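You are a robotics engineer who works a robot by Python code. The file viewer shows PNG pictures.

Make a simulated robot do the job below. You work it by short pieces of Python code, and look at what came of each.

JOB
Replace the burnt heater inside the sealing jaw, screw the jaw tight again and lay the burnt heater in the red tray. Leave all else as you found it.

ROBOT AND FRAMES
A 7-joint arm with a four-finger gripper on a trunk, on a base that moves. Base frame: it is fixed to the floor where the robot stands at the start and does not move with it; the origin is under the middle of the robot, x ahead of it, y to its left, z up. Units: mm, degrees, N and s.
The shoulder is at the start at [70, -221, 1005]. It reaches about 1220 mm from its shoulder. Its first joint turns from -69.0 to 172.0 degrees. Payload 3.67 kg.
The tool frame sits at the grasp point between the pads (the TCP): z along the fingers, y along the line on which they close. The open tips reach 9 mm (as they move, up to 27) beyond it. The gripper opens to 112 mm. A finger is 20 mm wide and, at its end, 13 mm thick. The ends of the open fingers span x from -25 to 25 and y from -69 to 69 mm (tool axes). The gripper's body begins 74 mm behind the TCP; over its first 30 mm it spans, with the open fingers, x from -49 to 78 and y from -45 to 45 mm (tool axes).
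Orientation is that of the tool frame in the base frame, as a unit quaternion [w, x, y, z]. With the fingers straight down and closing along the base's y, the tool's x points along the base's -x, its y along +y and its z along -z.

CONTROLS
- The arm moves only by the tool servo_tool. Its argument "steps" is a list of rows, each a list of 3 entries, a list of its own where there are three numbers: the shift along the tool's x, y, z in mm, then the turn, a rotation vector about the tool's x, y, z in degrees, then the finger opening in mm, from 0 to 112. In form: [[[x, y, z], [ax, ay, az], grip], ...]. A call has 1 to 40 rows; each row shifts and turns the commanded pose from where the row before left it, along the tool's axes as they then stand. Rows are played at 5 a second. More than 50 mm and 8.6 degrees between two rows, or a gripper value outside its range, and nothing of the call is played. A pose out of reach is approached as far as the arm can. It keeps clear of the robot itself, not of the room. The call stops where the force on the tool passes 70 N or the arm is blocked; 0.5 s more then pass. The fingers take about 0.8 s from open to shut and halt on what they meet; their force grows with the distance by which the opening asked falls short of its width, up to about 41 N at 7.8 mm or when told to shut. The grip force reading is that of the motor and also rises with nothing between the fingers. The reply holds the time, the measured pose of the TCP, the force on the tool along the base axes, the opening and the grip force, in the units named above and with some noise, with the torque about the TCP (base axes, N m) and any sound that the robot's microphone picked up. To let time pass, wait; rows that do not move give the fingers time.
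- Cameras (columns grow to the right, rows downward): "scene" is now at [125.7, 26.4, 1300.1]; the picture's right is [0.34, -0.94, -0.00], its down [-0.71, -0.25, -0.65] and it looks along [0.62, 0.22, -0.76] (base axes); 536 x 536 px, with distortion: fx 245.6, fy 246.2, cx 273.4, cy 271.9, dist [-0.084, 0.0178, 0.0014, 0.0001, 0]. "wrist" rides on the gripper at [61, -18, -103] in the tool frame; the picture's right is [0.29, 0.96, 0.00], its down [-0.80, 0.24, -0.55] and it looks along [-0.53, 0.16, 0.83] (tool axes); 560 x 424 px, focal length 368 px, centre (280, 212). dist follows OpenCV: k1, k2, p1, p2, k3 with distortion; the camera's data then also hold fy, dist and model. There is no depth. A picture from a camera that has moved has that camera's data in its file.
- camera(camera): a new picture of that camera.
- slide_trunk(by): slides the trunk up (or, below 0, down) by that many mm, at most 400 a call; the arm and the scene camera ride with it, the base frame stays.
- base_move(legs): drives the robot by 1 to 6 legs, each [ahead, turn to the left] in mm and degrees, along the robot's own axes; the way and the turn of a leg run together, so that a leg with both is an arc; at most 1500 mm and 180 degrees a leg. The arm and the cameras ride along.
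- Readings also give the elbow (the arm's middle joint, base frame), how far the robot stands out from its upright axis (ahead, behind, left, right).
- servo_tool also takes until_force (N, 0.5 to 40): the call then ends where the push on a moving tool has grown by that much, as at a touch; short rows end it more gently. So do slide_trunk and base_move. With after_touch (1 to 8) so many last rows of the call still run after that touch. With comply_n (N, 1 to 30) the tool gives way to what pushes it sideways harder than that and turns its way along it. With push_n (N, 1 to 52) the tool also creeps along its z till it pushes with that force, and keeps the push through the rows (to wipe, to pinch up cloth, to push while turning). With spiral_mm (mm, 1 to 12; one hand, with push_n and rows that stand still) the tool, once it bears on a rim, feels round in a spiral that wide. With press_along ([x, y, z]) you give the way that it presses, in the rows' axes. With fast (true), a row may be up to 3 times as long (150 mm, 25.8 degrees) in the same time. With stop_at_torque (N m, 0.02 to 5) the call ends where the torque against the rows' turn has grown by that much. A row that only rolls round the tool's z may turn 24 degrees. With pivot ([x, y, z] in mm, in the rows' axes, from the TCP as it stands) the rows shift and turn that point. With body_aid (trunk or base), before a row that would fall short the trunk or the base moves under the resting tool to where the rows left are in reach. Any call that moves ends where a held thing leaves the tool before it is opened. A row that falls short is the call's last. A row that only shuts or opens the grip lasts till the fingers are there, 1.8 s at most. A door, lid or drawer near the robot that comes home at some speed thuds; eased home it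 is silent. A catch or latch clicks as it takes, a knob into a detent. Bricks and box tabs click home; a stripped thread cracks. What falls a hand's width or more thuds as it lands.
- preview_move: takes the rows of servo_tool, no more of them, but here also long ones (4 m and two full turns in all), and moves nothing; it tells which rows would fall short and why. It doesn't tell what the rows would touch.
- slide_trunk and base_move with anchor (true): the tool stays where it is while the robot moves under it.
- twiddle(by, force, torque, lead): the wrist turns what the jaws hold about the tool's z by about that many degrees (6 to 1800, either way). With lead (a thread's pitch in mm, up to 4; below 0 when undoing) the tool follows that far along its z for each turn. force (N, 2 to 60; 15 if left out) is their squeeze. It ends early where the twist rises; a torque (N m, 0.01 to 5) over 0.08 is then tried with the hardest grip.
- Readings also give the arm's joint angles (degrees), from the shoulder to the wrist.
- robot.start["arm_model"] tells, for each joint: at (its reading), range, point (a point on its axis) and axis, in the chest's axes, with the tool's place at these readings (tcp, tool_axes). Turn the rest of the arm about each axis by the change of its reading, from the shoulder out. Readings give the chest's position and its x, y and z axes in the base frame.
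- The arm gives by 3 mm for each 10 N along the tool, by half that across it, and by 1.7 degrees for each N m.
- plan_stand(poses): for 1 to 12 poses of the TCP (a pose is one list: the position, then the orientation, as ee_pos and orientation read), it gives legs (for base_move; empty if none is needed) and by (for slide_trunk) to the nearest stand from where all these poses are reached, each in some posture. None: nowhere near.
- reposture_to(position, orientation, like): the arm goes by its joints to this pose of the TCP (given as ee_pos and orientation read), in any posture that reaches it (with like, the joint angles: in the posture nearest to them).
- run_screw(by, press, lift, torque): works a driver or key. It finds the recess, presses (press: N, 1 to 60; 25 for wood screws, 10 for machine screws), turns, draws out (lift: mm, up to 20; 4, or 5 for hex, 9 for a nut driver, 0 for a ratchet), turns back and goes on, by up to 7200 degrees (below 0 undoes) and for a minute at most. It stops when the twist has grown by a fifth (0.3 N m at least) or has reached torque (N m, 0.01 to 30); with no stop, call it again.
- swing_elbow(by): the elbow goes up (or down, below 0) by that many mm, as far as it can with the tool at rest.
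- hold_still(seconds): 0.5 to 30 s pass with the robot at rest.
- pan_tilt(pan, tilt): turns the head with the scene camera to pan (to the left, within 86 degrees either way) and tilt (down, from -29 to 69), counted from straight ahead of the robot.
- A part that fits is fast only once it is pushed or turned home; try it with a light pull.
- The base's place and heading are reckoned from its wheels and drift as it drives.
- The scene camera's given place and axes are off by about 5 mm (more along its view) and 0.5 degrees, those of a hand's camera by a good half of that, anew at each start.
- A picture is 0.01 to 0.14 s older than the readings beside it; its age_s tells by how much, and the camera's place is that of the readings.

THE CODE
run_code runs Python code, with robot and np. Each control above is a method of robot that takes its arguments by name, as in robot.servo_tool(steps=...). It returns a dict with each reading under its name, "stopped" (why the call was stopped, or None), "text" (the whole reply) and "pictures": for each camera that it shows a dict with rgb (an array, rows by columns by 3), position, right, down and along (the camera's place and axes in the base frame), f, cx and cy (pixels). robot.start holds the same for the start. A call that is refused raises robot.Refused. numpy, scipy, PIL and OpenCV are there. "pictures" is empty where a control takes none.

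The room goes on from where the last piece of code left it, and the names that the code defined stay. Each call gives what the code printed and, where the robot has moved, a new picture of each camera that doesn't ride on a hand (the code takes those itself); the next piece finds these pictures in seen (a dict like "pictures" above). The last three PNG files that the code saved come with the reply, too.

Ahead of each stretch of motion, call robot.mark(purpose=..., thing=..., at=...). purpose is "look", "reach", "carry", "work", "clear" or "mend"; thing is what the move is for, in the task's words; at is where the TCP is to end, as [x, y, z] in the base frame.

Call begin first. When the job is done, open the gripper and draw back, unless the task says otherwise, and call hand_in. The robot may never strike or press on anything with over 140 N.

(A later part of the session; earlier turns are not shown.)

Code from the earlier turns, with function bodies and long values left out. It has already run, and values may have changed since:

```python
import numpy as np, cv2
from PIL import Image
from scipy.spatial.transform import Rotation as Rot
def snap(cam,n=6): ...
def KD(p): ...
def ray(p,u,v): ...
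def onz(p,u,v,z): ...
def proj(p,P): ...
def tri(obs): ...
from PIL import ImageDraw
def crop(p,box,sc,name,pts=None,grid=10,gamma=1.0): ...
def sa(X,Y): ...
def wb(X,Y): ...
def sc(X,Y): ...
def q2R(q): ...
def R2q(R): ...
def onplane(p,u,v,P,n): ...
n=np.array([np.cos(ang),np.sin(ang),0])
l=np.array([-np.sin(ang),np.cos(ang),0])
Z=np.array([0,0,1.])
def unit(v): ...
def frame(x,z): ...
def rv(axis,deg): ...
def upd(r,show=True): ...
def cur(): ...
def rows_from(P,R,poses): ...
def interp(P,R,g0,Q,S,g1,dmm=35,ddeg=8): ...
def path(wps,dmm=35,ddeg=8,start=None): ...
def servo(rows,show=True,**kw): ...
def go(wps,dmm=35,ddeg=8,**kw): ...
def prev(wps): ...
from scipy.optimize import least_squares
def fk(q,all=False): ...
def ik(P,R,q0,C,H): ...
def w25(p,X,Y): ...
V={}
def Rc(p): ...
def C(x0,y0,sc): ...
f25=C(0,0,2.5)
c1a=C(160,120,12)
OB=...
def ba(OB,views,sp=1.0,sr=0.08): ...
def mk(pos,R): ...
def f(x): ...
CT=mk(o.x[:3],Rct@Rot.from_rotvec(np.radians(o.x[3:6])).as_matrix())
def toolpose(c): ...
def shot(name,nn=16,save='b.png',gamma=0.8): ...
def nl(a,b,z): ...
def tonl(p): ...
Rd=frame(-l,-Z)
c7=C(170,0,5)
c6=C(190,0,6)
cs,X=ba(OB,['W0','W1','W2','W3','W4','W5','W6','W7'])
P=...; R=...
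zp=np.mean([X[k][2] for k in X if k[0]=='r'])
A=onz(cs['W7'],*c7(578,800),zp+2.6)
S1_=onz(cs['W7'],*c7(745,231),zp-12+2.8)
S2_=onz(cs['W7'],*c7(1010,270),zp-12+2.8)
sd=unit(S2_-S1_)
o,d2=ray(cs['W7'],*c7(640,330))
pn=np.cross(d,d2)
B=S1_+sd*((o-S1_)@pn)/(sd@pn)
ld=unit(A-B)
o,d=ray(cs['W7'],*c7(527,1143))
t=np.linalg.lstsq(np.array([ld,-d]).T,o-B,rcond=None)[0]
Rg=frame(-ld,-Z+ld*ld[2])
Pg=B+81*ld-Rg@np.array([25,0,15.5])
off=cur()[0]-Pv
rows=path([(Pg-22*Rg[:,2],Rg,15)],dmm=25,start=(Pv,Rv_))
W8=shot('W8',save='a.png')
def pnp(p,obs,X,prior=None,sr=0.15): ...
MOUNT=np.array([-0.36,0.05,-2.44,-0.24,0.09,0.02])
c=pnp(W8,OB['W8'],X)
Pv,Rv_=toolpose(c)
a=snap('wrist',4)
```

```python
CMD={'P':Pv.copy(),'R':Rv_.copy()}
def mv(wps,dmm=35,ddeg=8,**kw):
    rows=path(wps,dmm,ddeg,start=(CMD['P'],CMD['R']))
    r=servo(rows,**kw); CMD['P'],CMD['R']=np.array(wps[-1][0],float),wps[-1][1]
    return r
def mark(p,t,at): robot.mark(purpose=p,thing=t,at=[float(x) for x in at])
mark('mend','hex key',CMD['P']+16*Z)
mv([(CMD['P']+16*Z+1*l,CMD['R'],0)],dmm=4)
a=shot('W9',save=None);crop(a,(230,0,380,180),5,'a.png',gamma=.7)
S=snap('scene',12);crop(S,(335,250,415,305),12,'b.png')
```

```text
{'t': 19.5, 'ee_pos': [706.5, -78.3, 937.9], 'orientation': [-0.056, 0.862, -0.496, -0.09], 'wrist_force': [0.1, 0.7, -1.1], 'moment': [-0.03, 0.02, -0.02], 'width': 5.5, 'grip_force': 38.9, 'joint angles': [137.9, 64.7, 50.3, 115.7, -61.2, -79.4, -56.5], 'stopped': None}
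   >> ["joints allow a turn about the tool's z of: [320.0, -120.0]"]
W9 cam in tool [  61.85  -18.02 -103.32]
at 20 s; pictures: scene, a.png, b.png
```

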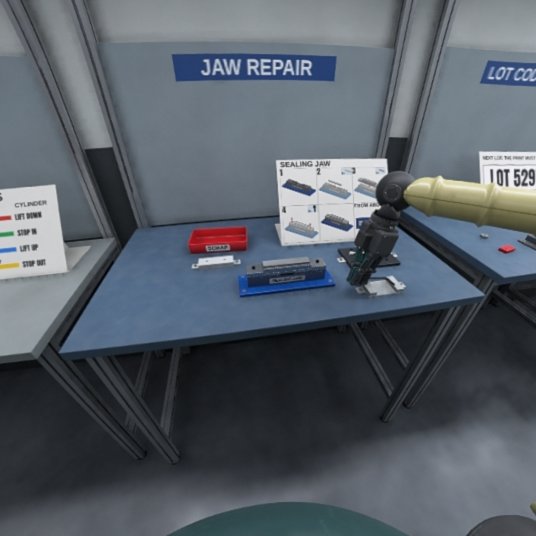

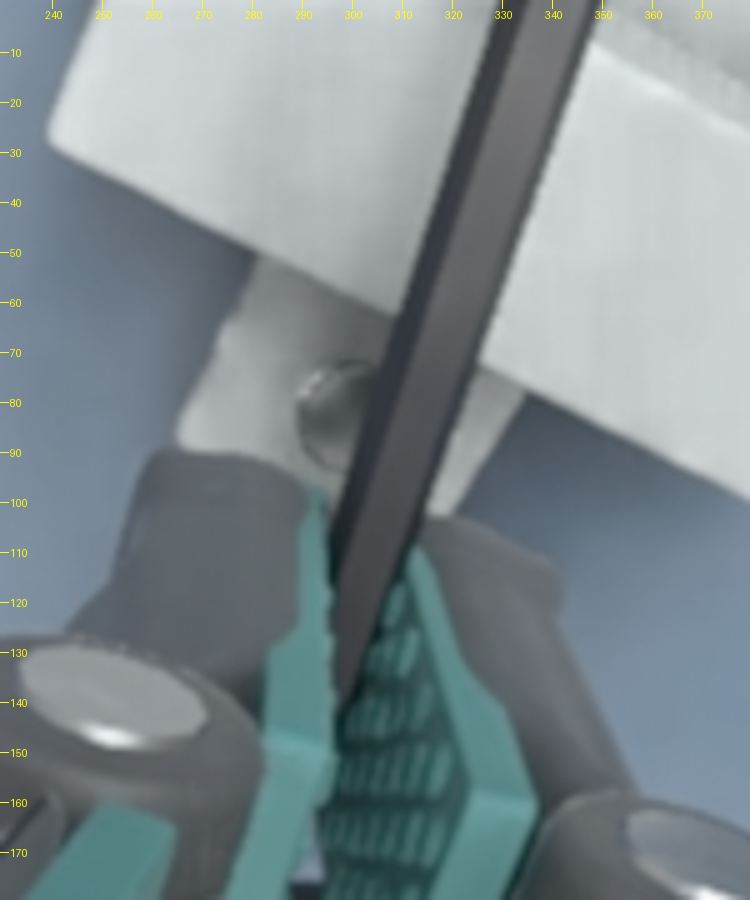

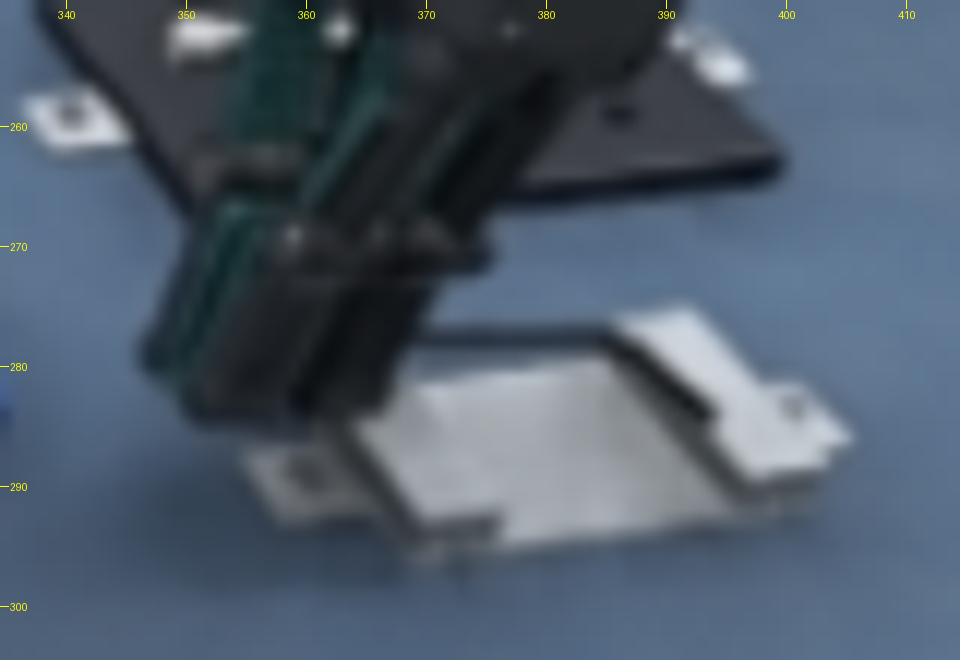

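```python
Bt=Rv_.T@(B-Pv);print(Bt)
pit=np.radians(6.3);ld2=l*np.cos(pit)+Z*np.sin(pit);R2=frame(-ld2,-Z+ld2*ld2[2]);P2=nl(647,-443.5,898.7)-R2@Bt
mark('mend','hex key',P2)
mv([(P2+4*Z,R2,0,6)]);mv([(P2,R2,0,2)],until_force=3)
servo([[[0,0,0],[0,0,0],16]])
Q=nl(647,-408.5,895.5+27+3)
mark('mend','hex key',Q)
mv([(P2+3*Z-6*l,R2,18),(Q,Rd,20)],dmm=25)
W10=shot('W10',save='a.png');crop(W10,(200,0,460,260),5,'b.png',gamma=1)
```

```text
[106.25  -0.21  15.64]
{'t': 20.8, 'ee_pos': [724.9, -82.6, 928.6], 'orientation': [-0.029, 0.822, -0.567, -0.044], 'wrist_force': [0.7, 0.0, -0.6], 'moment': [0.04, 0.03, 0.02], 'width': 5.5, 'grip_force': 38.9, 'joint angles': [137.9, 62.3, 48.6, 114.9, -66.0, -80.1, -46.2], 'stopped': None}
   >> ["joints allow a turn about the tool's z of: [300.0, -130.0]"]
{'t': 21.5, 'ee_pos': [724.3, -82.3, 924.3], 'orientation': [-0.029, 0.822, -0.567, -0.044], 'wrist_force': [0.4, -0.4, 0.8], 'moment': [0.03, 0.01, 0.01], 'width': 5.5, 'grip_force': 38.8, 'joint angles': [137.7, 62.3, 48.4, 115.1, -66.3, -79.7, -46.1], 'stopped': None}
   >> ["joints allow a turn about the tool's z of: [300.0, -130.0]"]
{'t': 22.0, 'ee_pos': [724.9, -82.5, 925.4], 'orientation': [-0.029, 0.822, -0.567, -0.044], 'wrist_force': [-0.7, 0.3, 3.0], 'moment': [-0.12, 0.03, -0.03], 'width': 15.9, 'grip_force': 0.0, 'joint angles': [137.8, 62.3, 48.4, 115.1, -66.2, -79.8, -46.2], 'stopped': None}
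   >> ['mean force: [-0.64, -0.13, 2.95]', "joints allow a turn about the tool's z of: [300.0, -130.0]"]
{'t': 23.3, 'ee_pos': [750.2, -147.4, 921.9], 'orientation': [0.001, 0.824, -0.566, 0.0], 'wrist_force': [0.0, -0.2, -0.5], 'moment': [-0.02, 0.0, -0.02], 'width': 19.2, 'grip_force': 0.1, 'joint angles': [139.8, 65.7, 46.0, 113.3, -71.9, -85.8, -50.2], 'stopped': None}
   >> ["joints allow a turn about the tool's z of: [310.0, -120.0]"]
W10 cam in tool [  61.54  -18.85 -104.26]
at 23 s; pictures: scene, a.png, b.png
```

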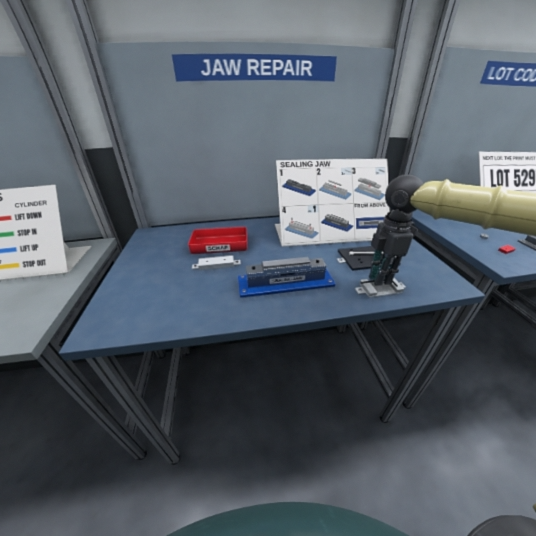

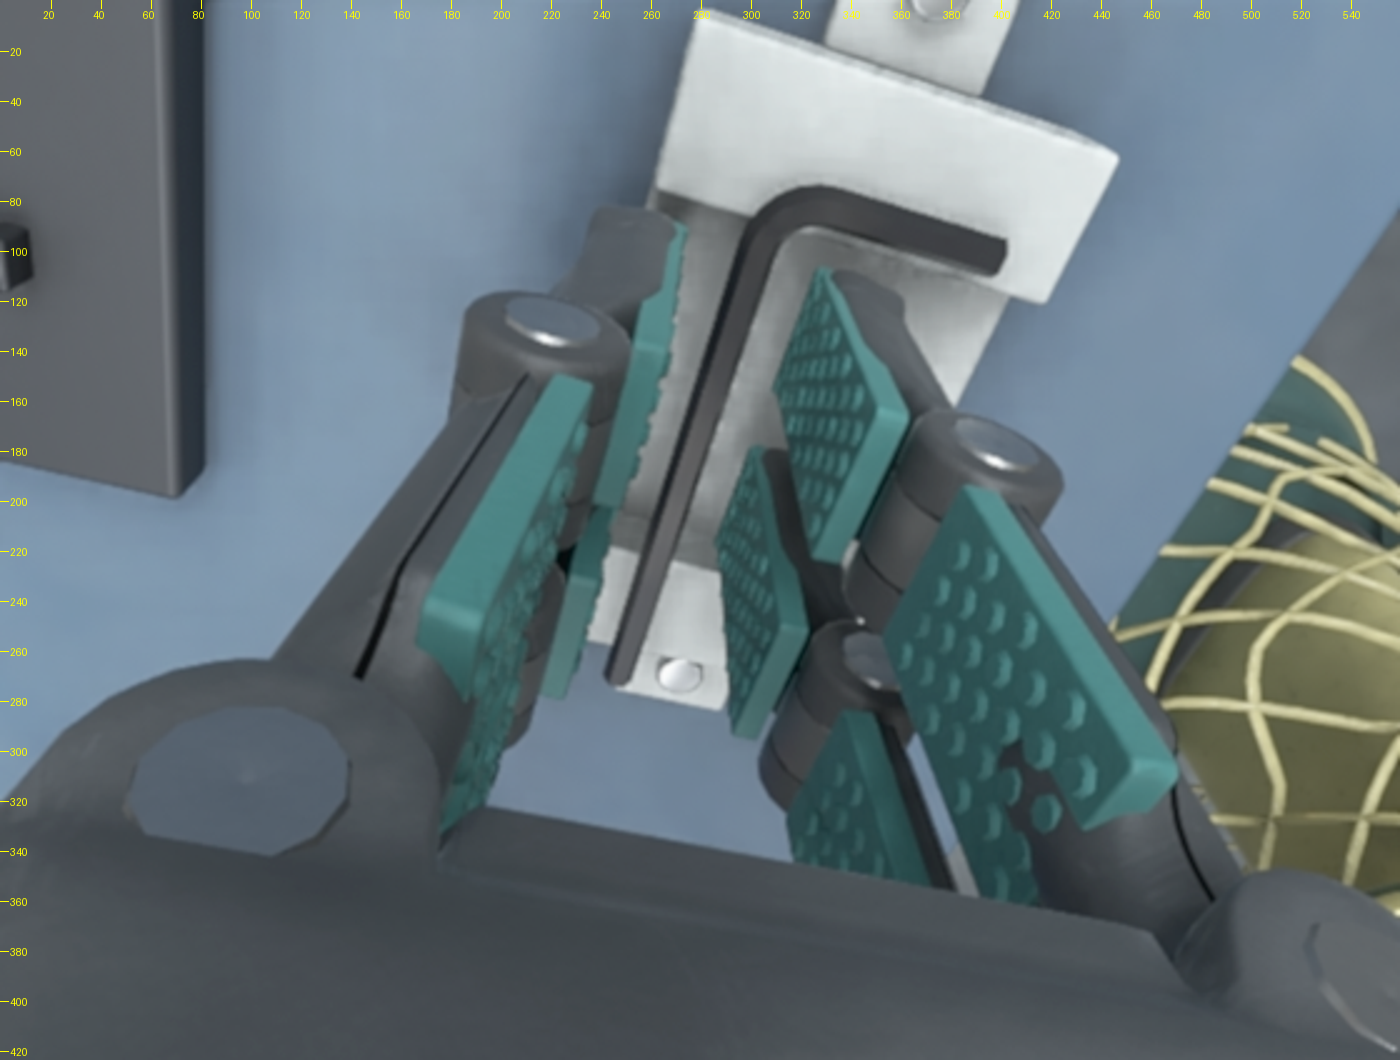

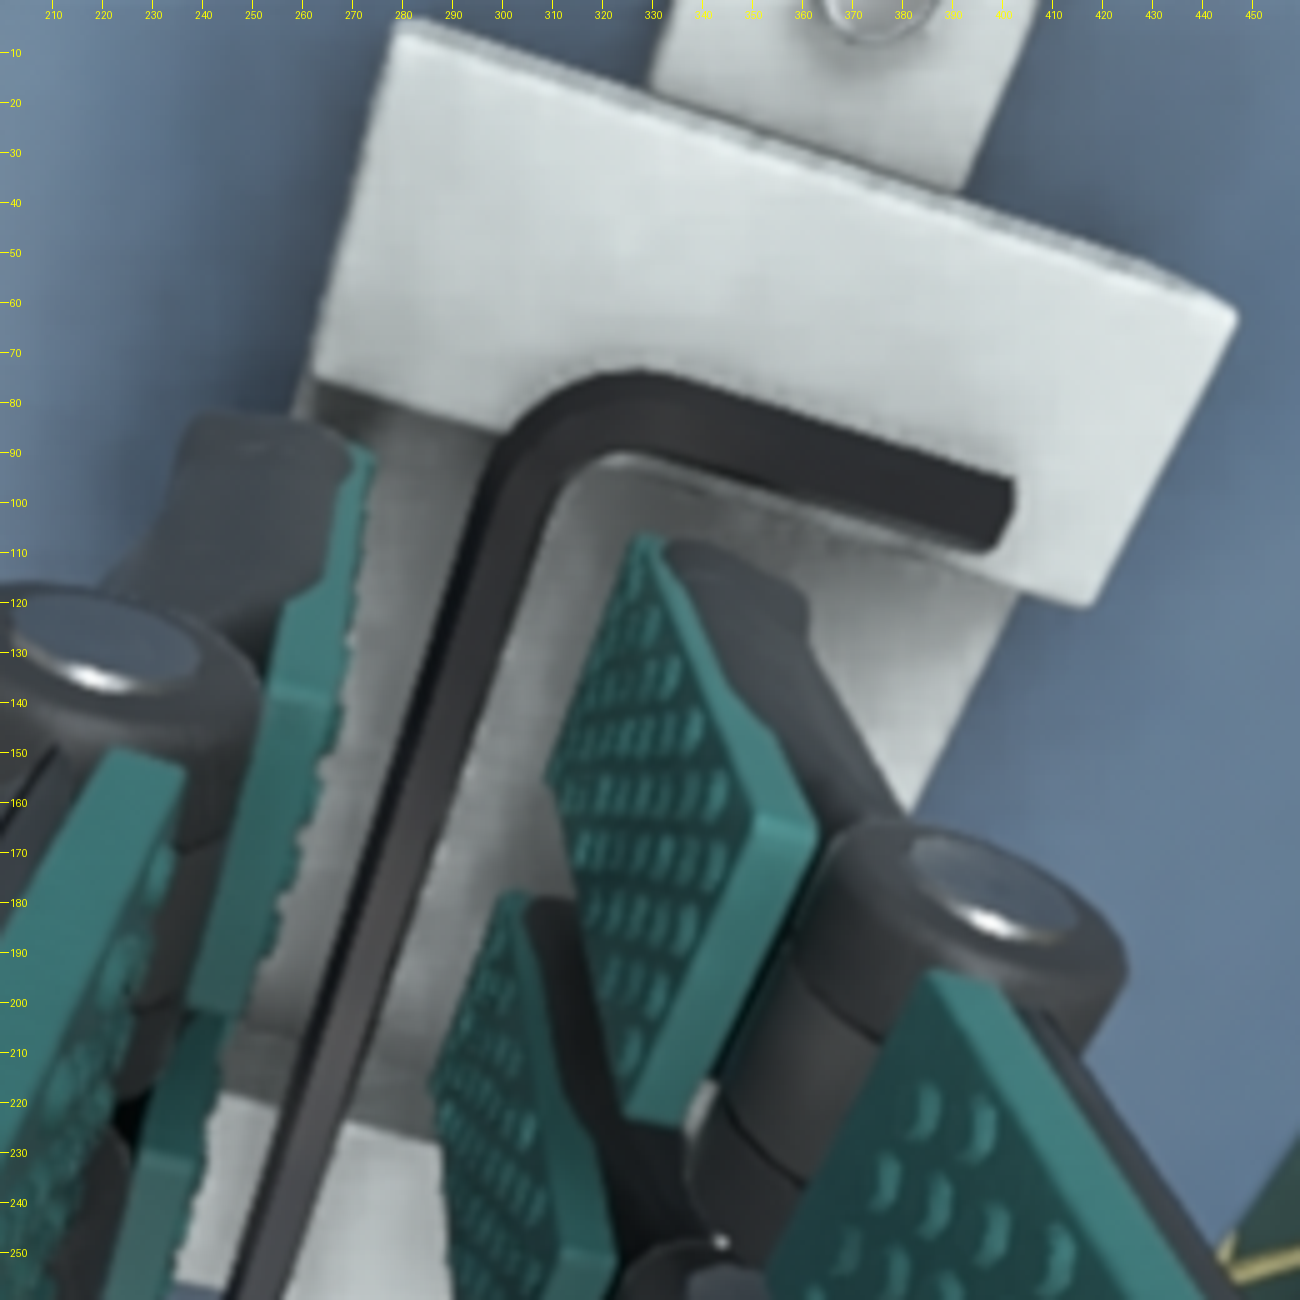

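```python
c10=C(200,0,5)
OB['W10']={'rRiF':c10(312,375),'rRiN':c10(1092,613),'rRoN':c10(1240,322)}
c=pnp(W10,OB['W10'],X);Pv,Rv_=toolpose(c);print(tonl(Pv),tonl(CMD['P']))
for k in ['rRiF','rRiN','rLiF','rLiN']: print(k,Rv_.T@(X[k]-Pv))
for p in [f25(618,683),c10(490,590),c10(700,427),c10(1003,514)]:
    q=onz(c,*p,zp+2.5);print(Rv_.T@(q-Pv))
dz=Pv[2]-(zp-12+1.8+26.7);print(dz)
assert 9<dz<15 and (Rv_.T@(X['rRiF']-Pv))[0]>26.3
mark('reach','hex key',CMD['P']-dz*Z)
mv([(CMD['P']-dz*Z,CMD['R'],14,5)],until_force=4)
KEYP,KEYR=CMD['P'].copy(),CMD['R'].copy()
servo([[[0,0,0],[0,0,0],0]])
W11=shot('W11',save=None);crop(W11,(200,0,460,260),5,'b.png',gamma=.7)
```

```text
pnp [ 0.07 -0.11 -0.32  0.01 -0.03  0.16] 1.219590112080401
[ 648.5  -409.13  925.1 ] [ 647.  -408.5  925.5]
rRiF [ 27.79 -14.96  29.09]
rRiN [27.84 45.19 30.31]
rLiF [-32.55 -14.66  29.03]
rLiN [-32.51  44.96  29.72]
[-61.72   1.51  27.27]
[17.81  1.12 27.08]
[32.94 11.45 27.08]
[33.41 34.35 27.17]
13.117807739487489
{'t': 24.2, 'ee_pos': [749.0, -147.9, 910.5], 'orientation': [0.002, 0.824, -0.566, 0.0], 'wrist_force': [0.1, 0.2, 1.7], 'moment': [0.0, -0.01, -0.01], 'width': 13.6, 'grip_force': 0.0, 'joint angles': [139.3, 65.8, 45.4, 113.8, -72.6, -84.8, -49.9], 'stopped': None}
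   >> ["joints allow a turn about the tool's z of: [310.0, -120.0]"]
{'t': 24.8, 'ee_pos': [749.3, -147.4, 910.1], 'orientation': [0.001, 0.824, -0.566, -0.001], 'wrist_force': [-0.1, 0.6, 0.2], 'moment': [-0.01, 0.02, -0.03], 'width': 6.2, 'grip_force': 39.5, 'joint angles': [139.2, 65.8, 45.4, 113.7, -72.5, -84.7, -49.9], 'stopped': None}
   >> ['mean force: [0.19, -0.16, 0.77]', "joints allow a turn about the tool's z of: [310.0, -120.0]"]
W11 cam in tool [  60.85  -18.51 -102.98]
at 25 s; pictures: scene, b.png
```

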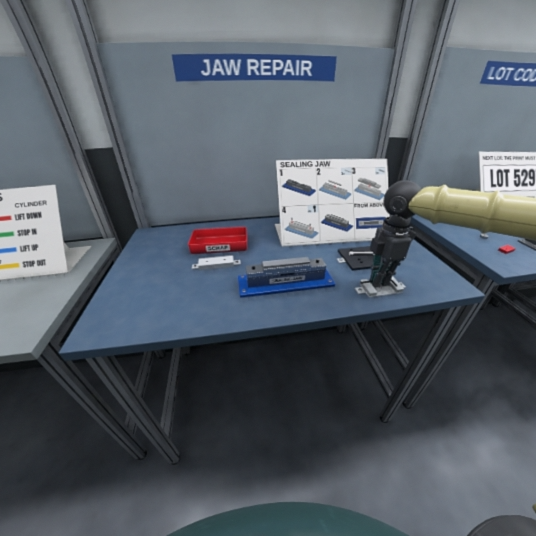

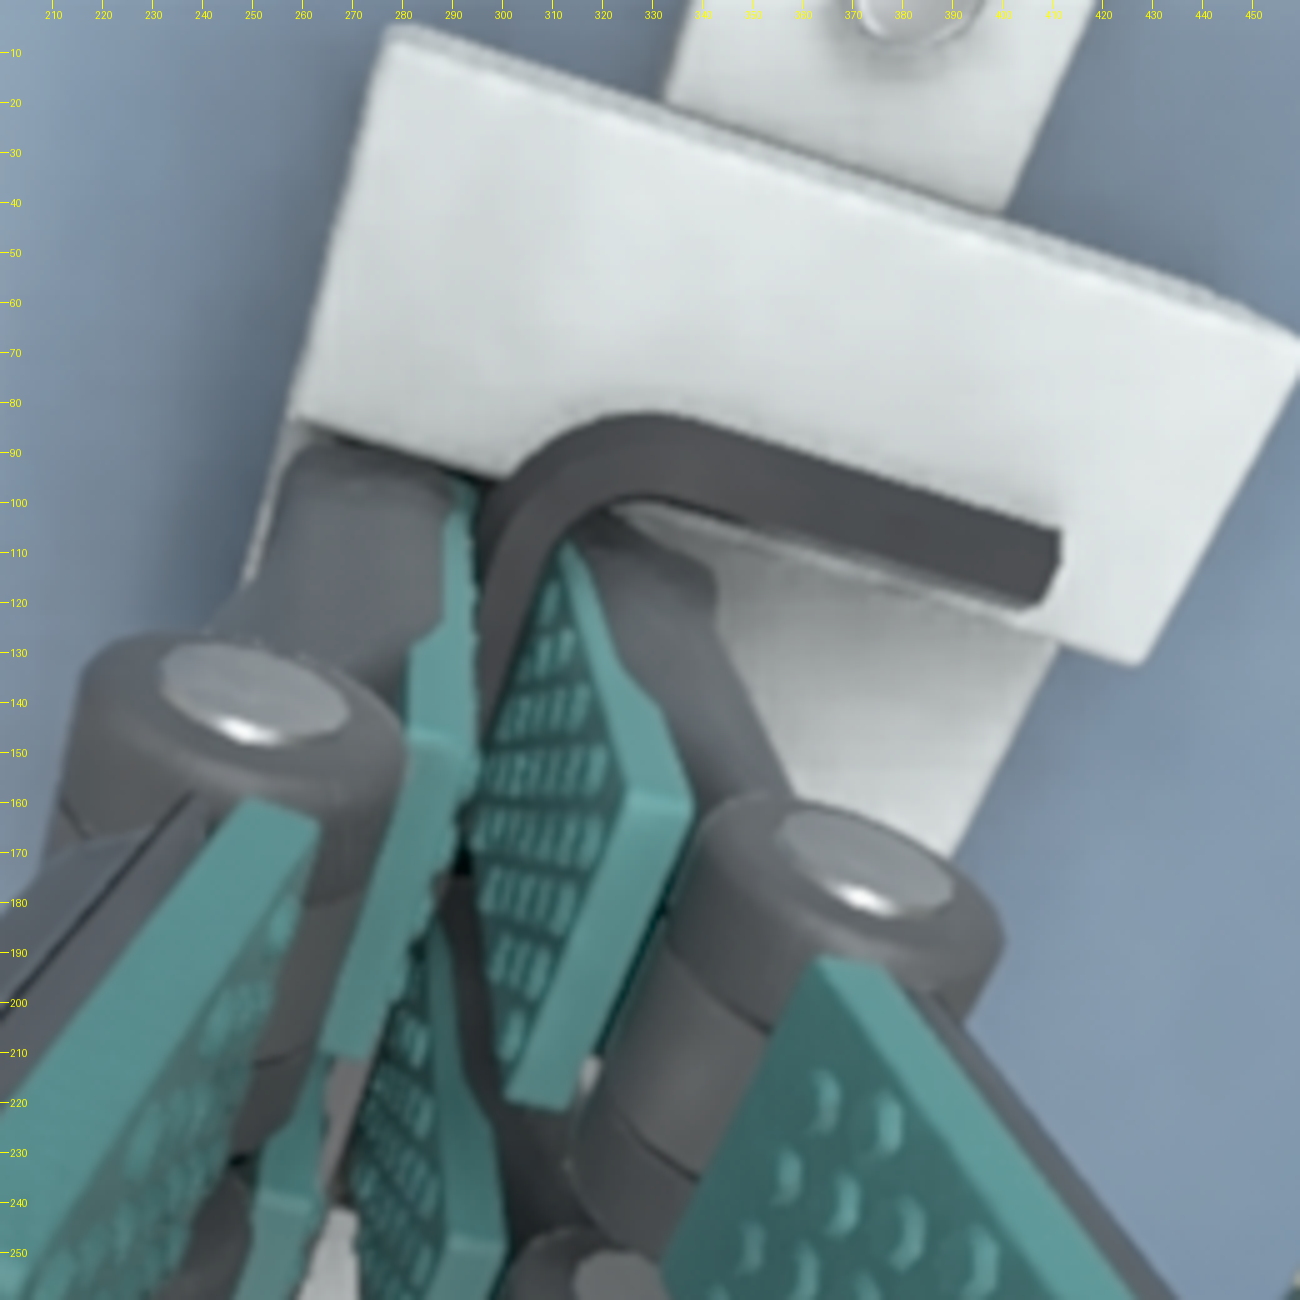

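```python
KC=np.array([33.1,0,14.0])  # key corner in tool
def rollpose(tilt,arm,tipdepth,gap=0):
    R=frame(-l,np.sin(np.radians(tilt))*n-np.cos(np.radians(tilt))*Z)
    a=np.radians(arm)
    Cn=nl(663.3+gap+2.5*np.sin(a)+33.3*np.cos(a),-443.5,zp-tipdepth+33.3*np.sin(a))
    return Cn-R@KC,R
G=3.2
Pa,Ra=rollpose(40,40,-7,2.5);Pb,Rb=rollpose(40,40,8,2)
mark('carry','hex key',Pb)
r=servo([[[0,0,0],[0,0,0],G]])
assert r['grip_force']>6 and r['width']>5
mv([(CMD['P']+16*Z,CMD['R'],G,8),(Pa,Ra,G,12),(Pb,Rb,G,6)],ddeg=7)
W12=shot('W12',save='a.png')
```

```text
{'t': 25.4, 'ee_pos': [749.5, -147.7, 910.3], 'orientation': [0.003, 0.824, -0.567, 0.001], 'wrist_force': [-0.6, 0.0, 0.9], 'moment': [0.09, 0.09, -0.02], 'width': 6.2, 'grip_force': 14.7, 'joint angles': [139.2, 65.7, 45.3, 113.7, -72.6, -84.9, -49.9], 'stopped': None}
   >> ['mean force: [0.0, -0.03, 1.33]', "joints allow a turn about the tool's z of: [310.0, -120.0]"]
{'t': 28.1, 'ee_pos': [784.8, -135.9, 917.5], 'orientation': [-0.28, 0.772, -0.536, 0.195], 'wrist_force': [-0.2, -0.2, -0.6], 'moment': [0.0, -0.02, 0.0], 'width': 6.2, 'grip_force': 15.3, 'joint angles': [142.3, 78.6, 44.3, 128.3, -110.7, -63.2, -35.5], 'stopped': None}
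   >> ["joints allow a turn about the tool's z of: [210.0, -140.0]"]
W12 cam in tool [  61.92  -17.58 -103.85]
at 28 s; pictures: scene, a.png
```

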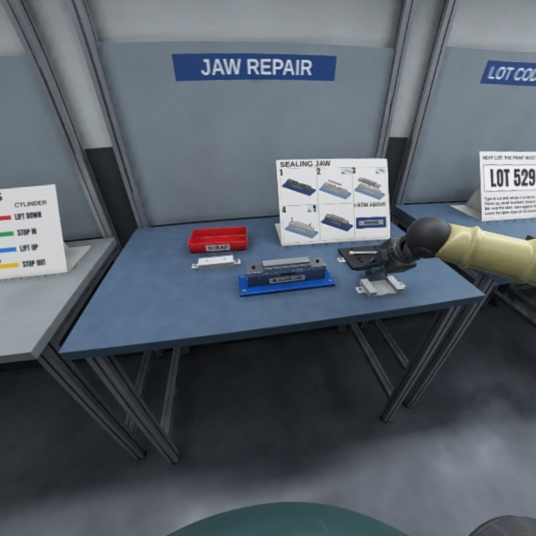

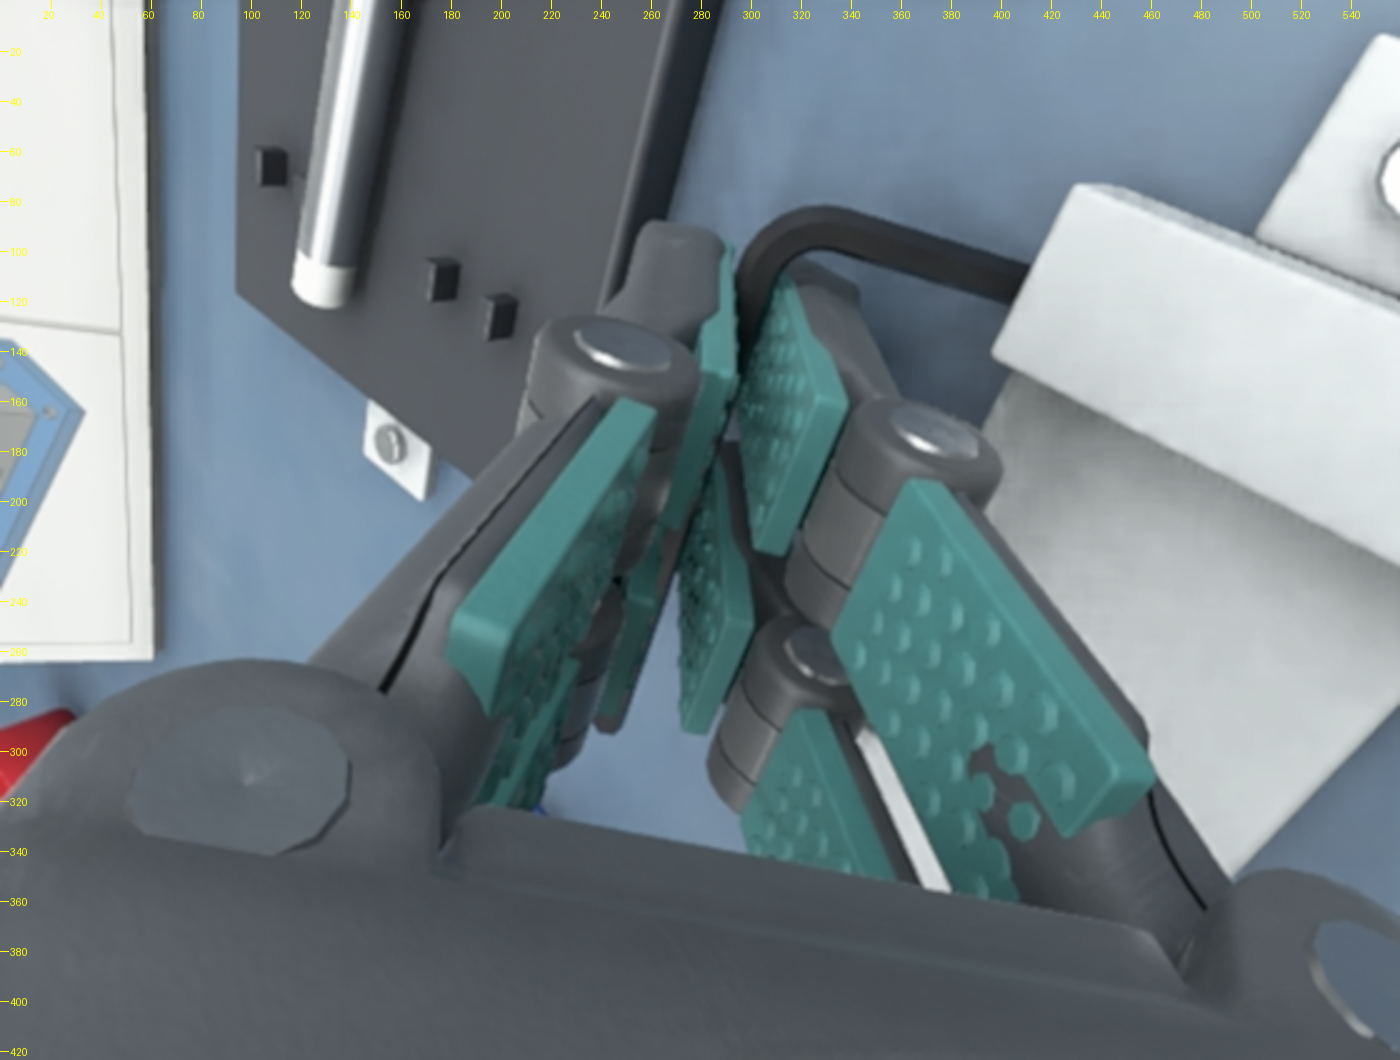

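```python
def rp(t): 
    P,R=rollpose(40*(1-t),40+50*t,8-3*t); return (P,R,G)
mark('work','hex key',rp(1)[0])
mv([rp(t) for t in np.arange(0,0.51,0.0625)],until_force=20)
W13=shot('W13',save='a.png')
```

```text
{'t': 30.4, 'ee_pos': [776.4, -138.6, 931.6], 'orientation': [-0.142, 0.811, -0.559, 0.099], 'wrist_force': [0.8, 1.0, 0.3], 'moment': [0.06, -0.09, 0.02], 'width': 5.7, 'grip_force': 15.4, 'joint angles': [143.5, 70.8, 44.8, 119.8, -87.5, -73.6, -45.2], 'stopped': None}
   >> ["joints allow a turn about the tool's z of: [210.0, -120.0]"]
W13 cam in tool [  61.73  -18.2  -102.84]
at 30 s; pictures: scene, a.png
```

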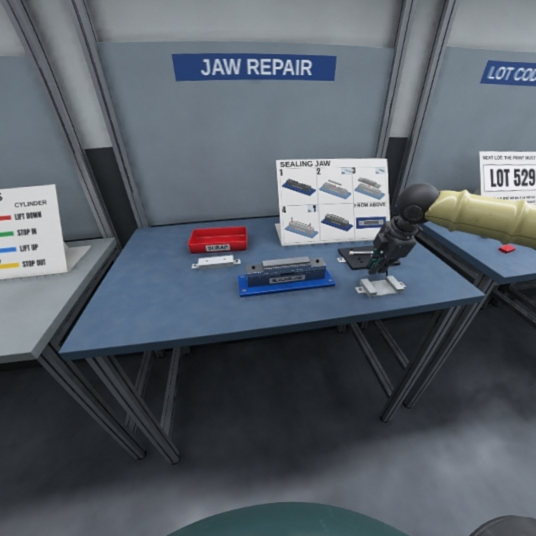

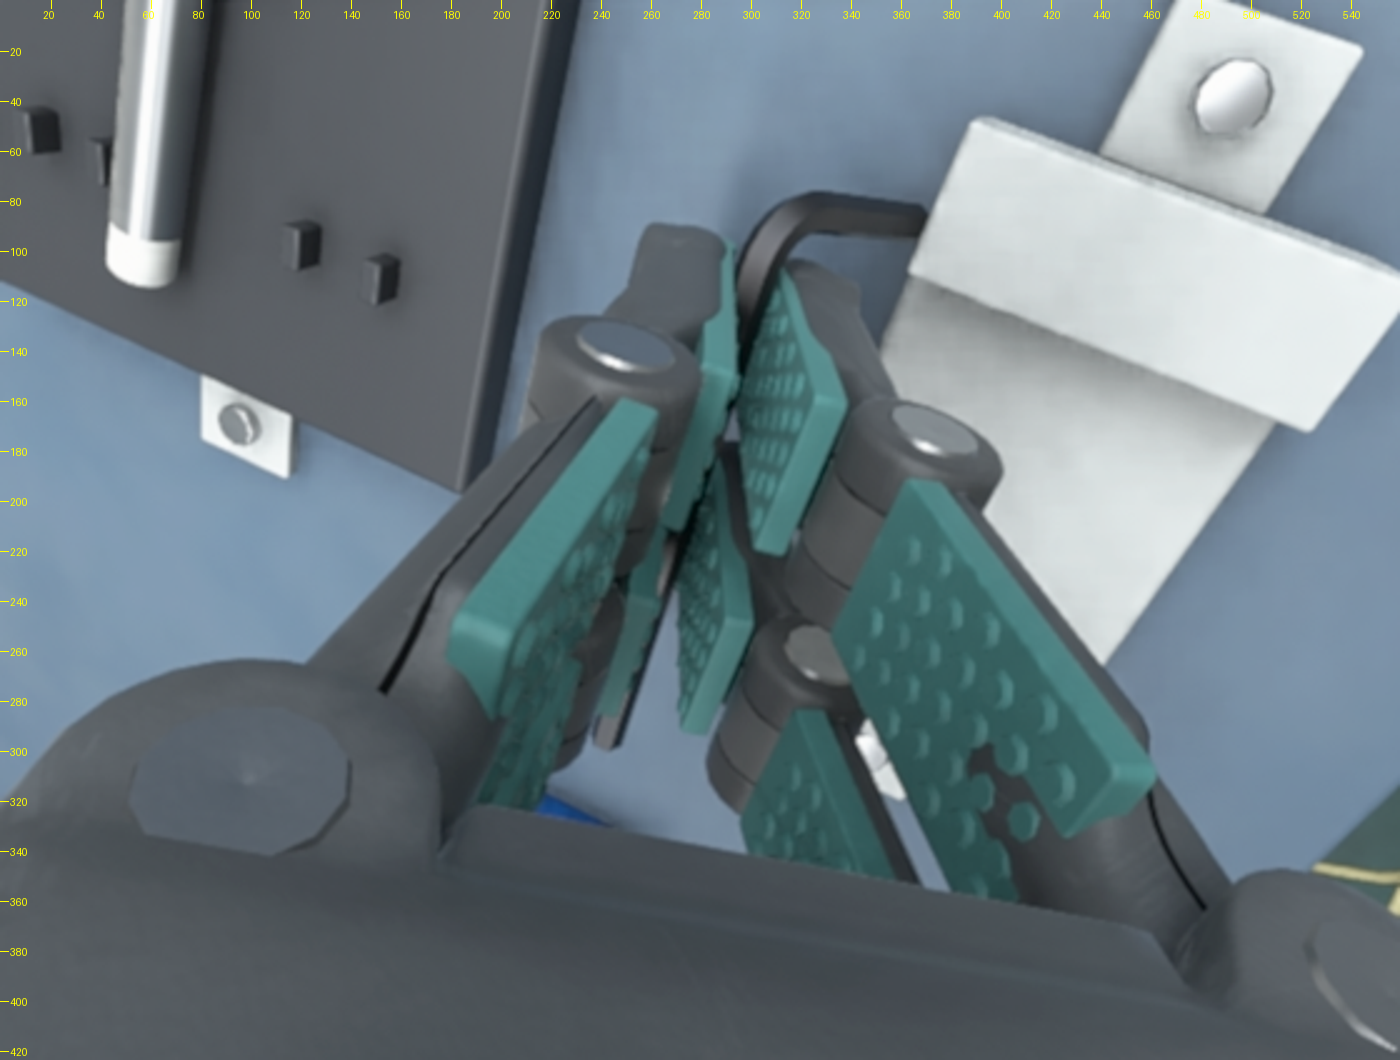

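```python
mv([(rp(t)[0]-l*6*(t-.5),rp(t)[1],G) for t in np.arange(0.5625,1.01,0.0625)],until_force=20)
W14=shot('W14',save='a.png');crop(W14,(250,30,370,150),9,'b.png',gamma=.6)
```

```text
{'t': 32.4, 'ee_pos': [769.2, -145.2, 936.5], 'orientation': [0.001, 0.824, -0.567, 0.003], 'wrist_force': [0.2, 1.3, -1.0], 'moment': [0.06, -0.03, 0.01], 'width': 5.1, 'grip_force': 14.7, 'joint angles': [140.4, 63.6, 45.4, 110.2, -70.5, -85.7, -52.1], 'stopped': None}
   >> ["joints allow a turn about the tool's z of: [310.0, -120.0]"]
W14 cam in tool [  63.11  -18.25 -103.09]
at 32 s; pictures: scene, a.png, b.png
```

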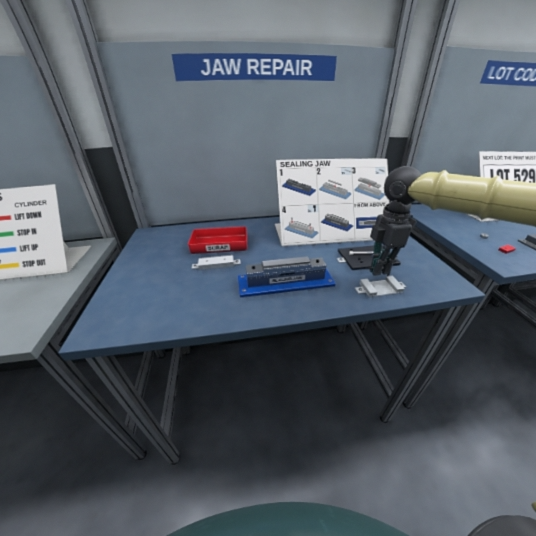

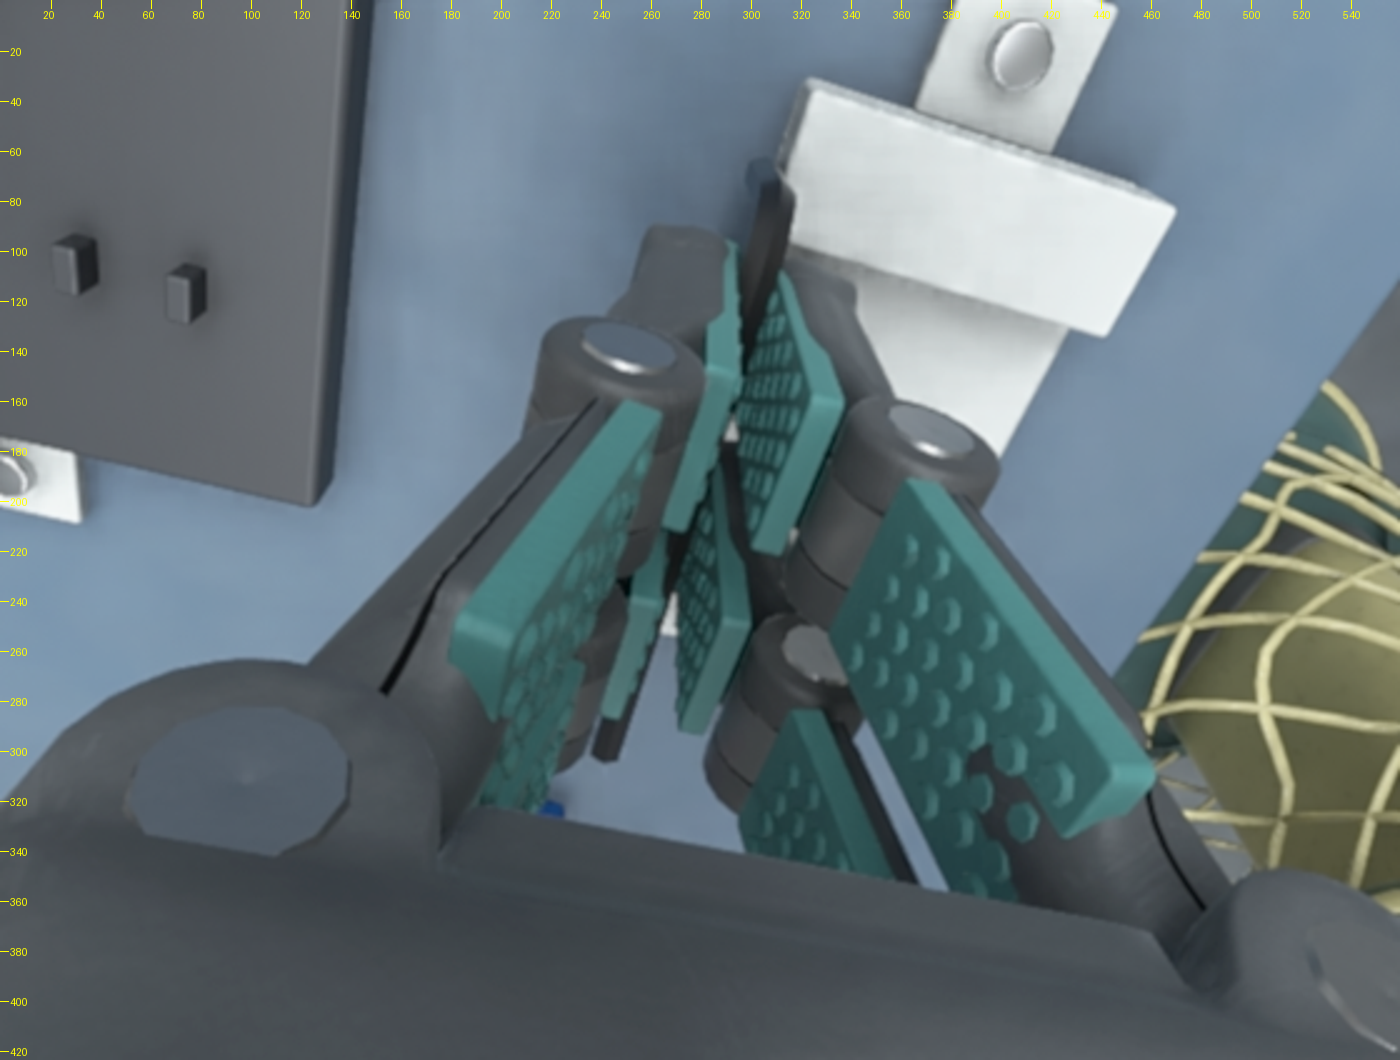

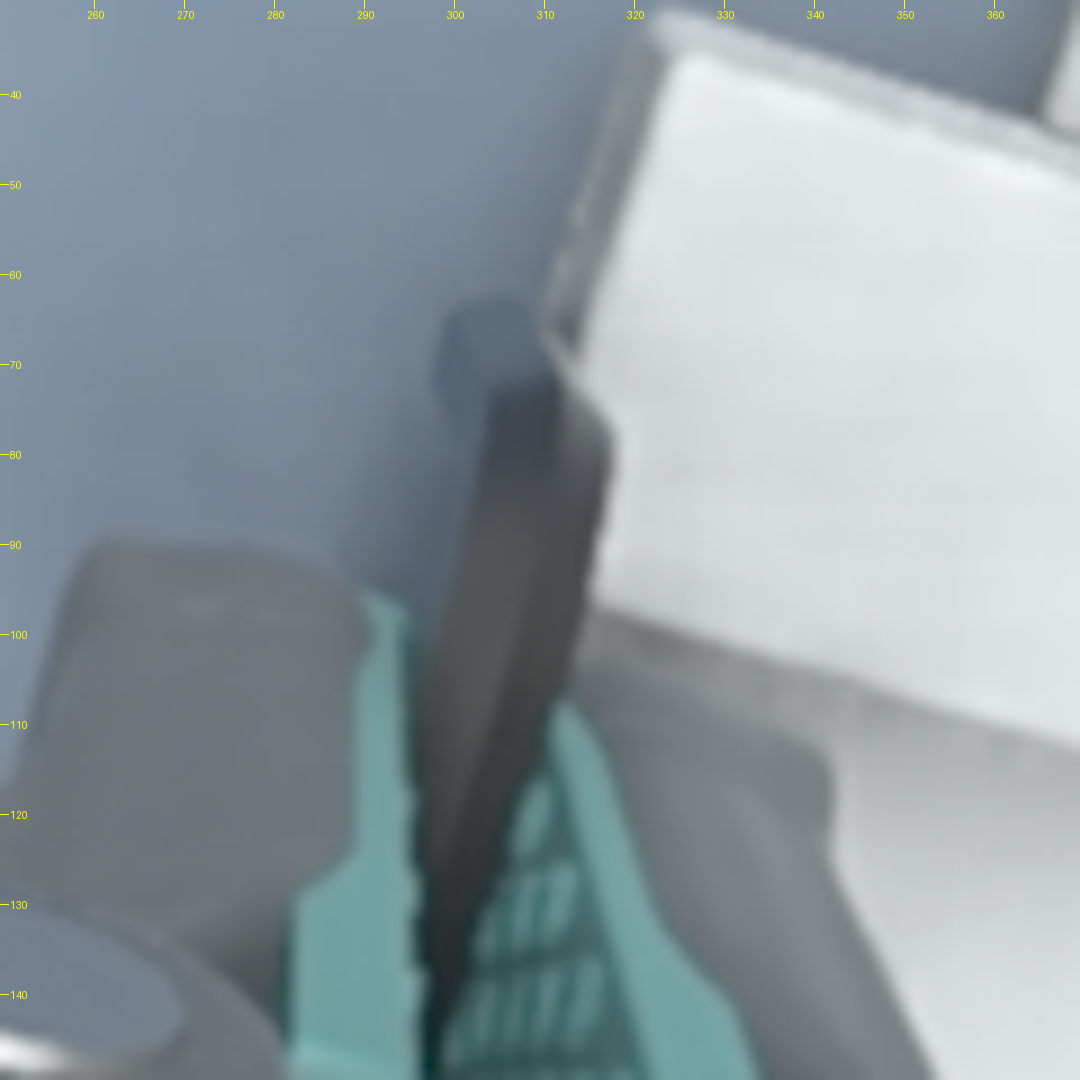

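```python
def keypts(cx,cz,pitch,roll,rb=8.0,cy=0):
    # rings of hex corners along the key; key frame: long arm along -x, short along +z
    Rk_=rv([0,1,0],-pitch)@rv([1,0,0],-roll); rings=[]
    cl=[(np.array([-93.5,0,0]),np.array([0,0,-1.]))]+[(np.array([-rb+rb*np.sin(a),0,rb-rb*np.cos(a)]),np.array([np.sin(a),0,-np.cos(a)])) for a in np.radians(np.arange(0,91,15))]+[(np.array([0,0,33.3]),np.array([1.,0,0]))]
    for c,u in cl: rings.append([Rk_@(c+2.85*(np.cos(b)*u+np.sin(b)*np.array([0,1,0])))+[cx,cy,cz] for b in np.radians(np.arange(0,360,60))])
    return np.array(rings)
def overlay(p,box,sc,name,lines,gamma=.6,cam=None):
    crop(p,box,sc,name,gamma=gamma);im=Image.open(name);d=ImageDraw.Draw(im)
    for L in lines:
        uv=(proj(cam or CT,L)-box[:2]+.5)*sc; d.line([tuple(x) for x in uv],fill='red')
    im.save(name)
def keylines(*a,**k):
    r=keypts(*a,**k); return [r[:,i] for i in range(6)]+[np.r_[r[0],r[0][:1]],np.r_[r[-1],r[-1][:1]]]
def side(names,out):
    ims=[Image.open(x).copy() for x in names];im=Image.new('RGB',(sum(i.width for i in ims),max(i.height for i in ims)));x=0
    for i in ims: im.paste(i,(x,0));x+=i.width
    im.save(out)
overlay(W12,(225,270,265,320),14,'/tmp/1.png',keylines(33.1,14,0,90));overlay(W14,(225,270,265,320),14,'/tmp/2.png',keylines(33,17.5,6,0));side(['/tmp/1.png','/tmp/2.png'],'a.png')
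overlay(W14,(280,50,340,130),14,'b.png',keylines(33,17.5,6,0))
overlay(W11,(280,70,420,140),9,'c.png',keylines(33.1,14,0,90))
for nm,a,b in [('ribNR',c1a(806,492),f25(600,641)),('ribFR',c1a(735,772),f25(543,650)),('stepFR',c1a(696,835),f25(534,636)),('stepNR',c1a(815,340),f25(626,626))]:
    x,e=tri([(cs['W1'],*a),(cs['W2'],*b)]);print(nm,tonl(x),e)
```

```text
ribNR [ 696.45 -208.95  952.21] [0.42, 0.42]
ribFR [ 718.61 -209.06  953.86] [0.71, 0.71]
stepFR [ 727.49 -210.2   946.65] [0.58, 0.58]
stepNR [ 687.21 -210.85  948.16] [0.36, 0.36]
at 32 s; pictures: a.png, b.png, c.png
```

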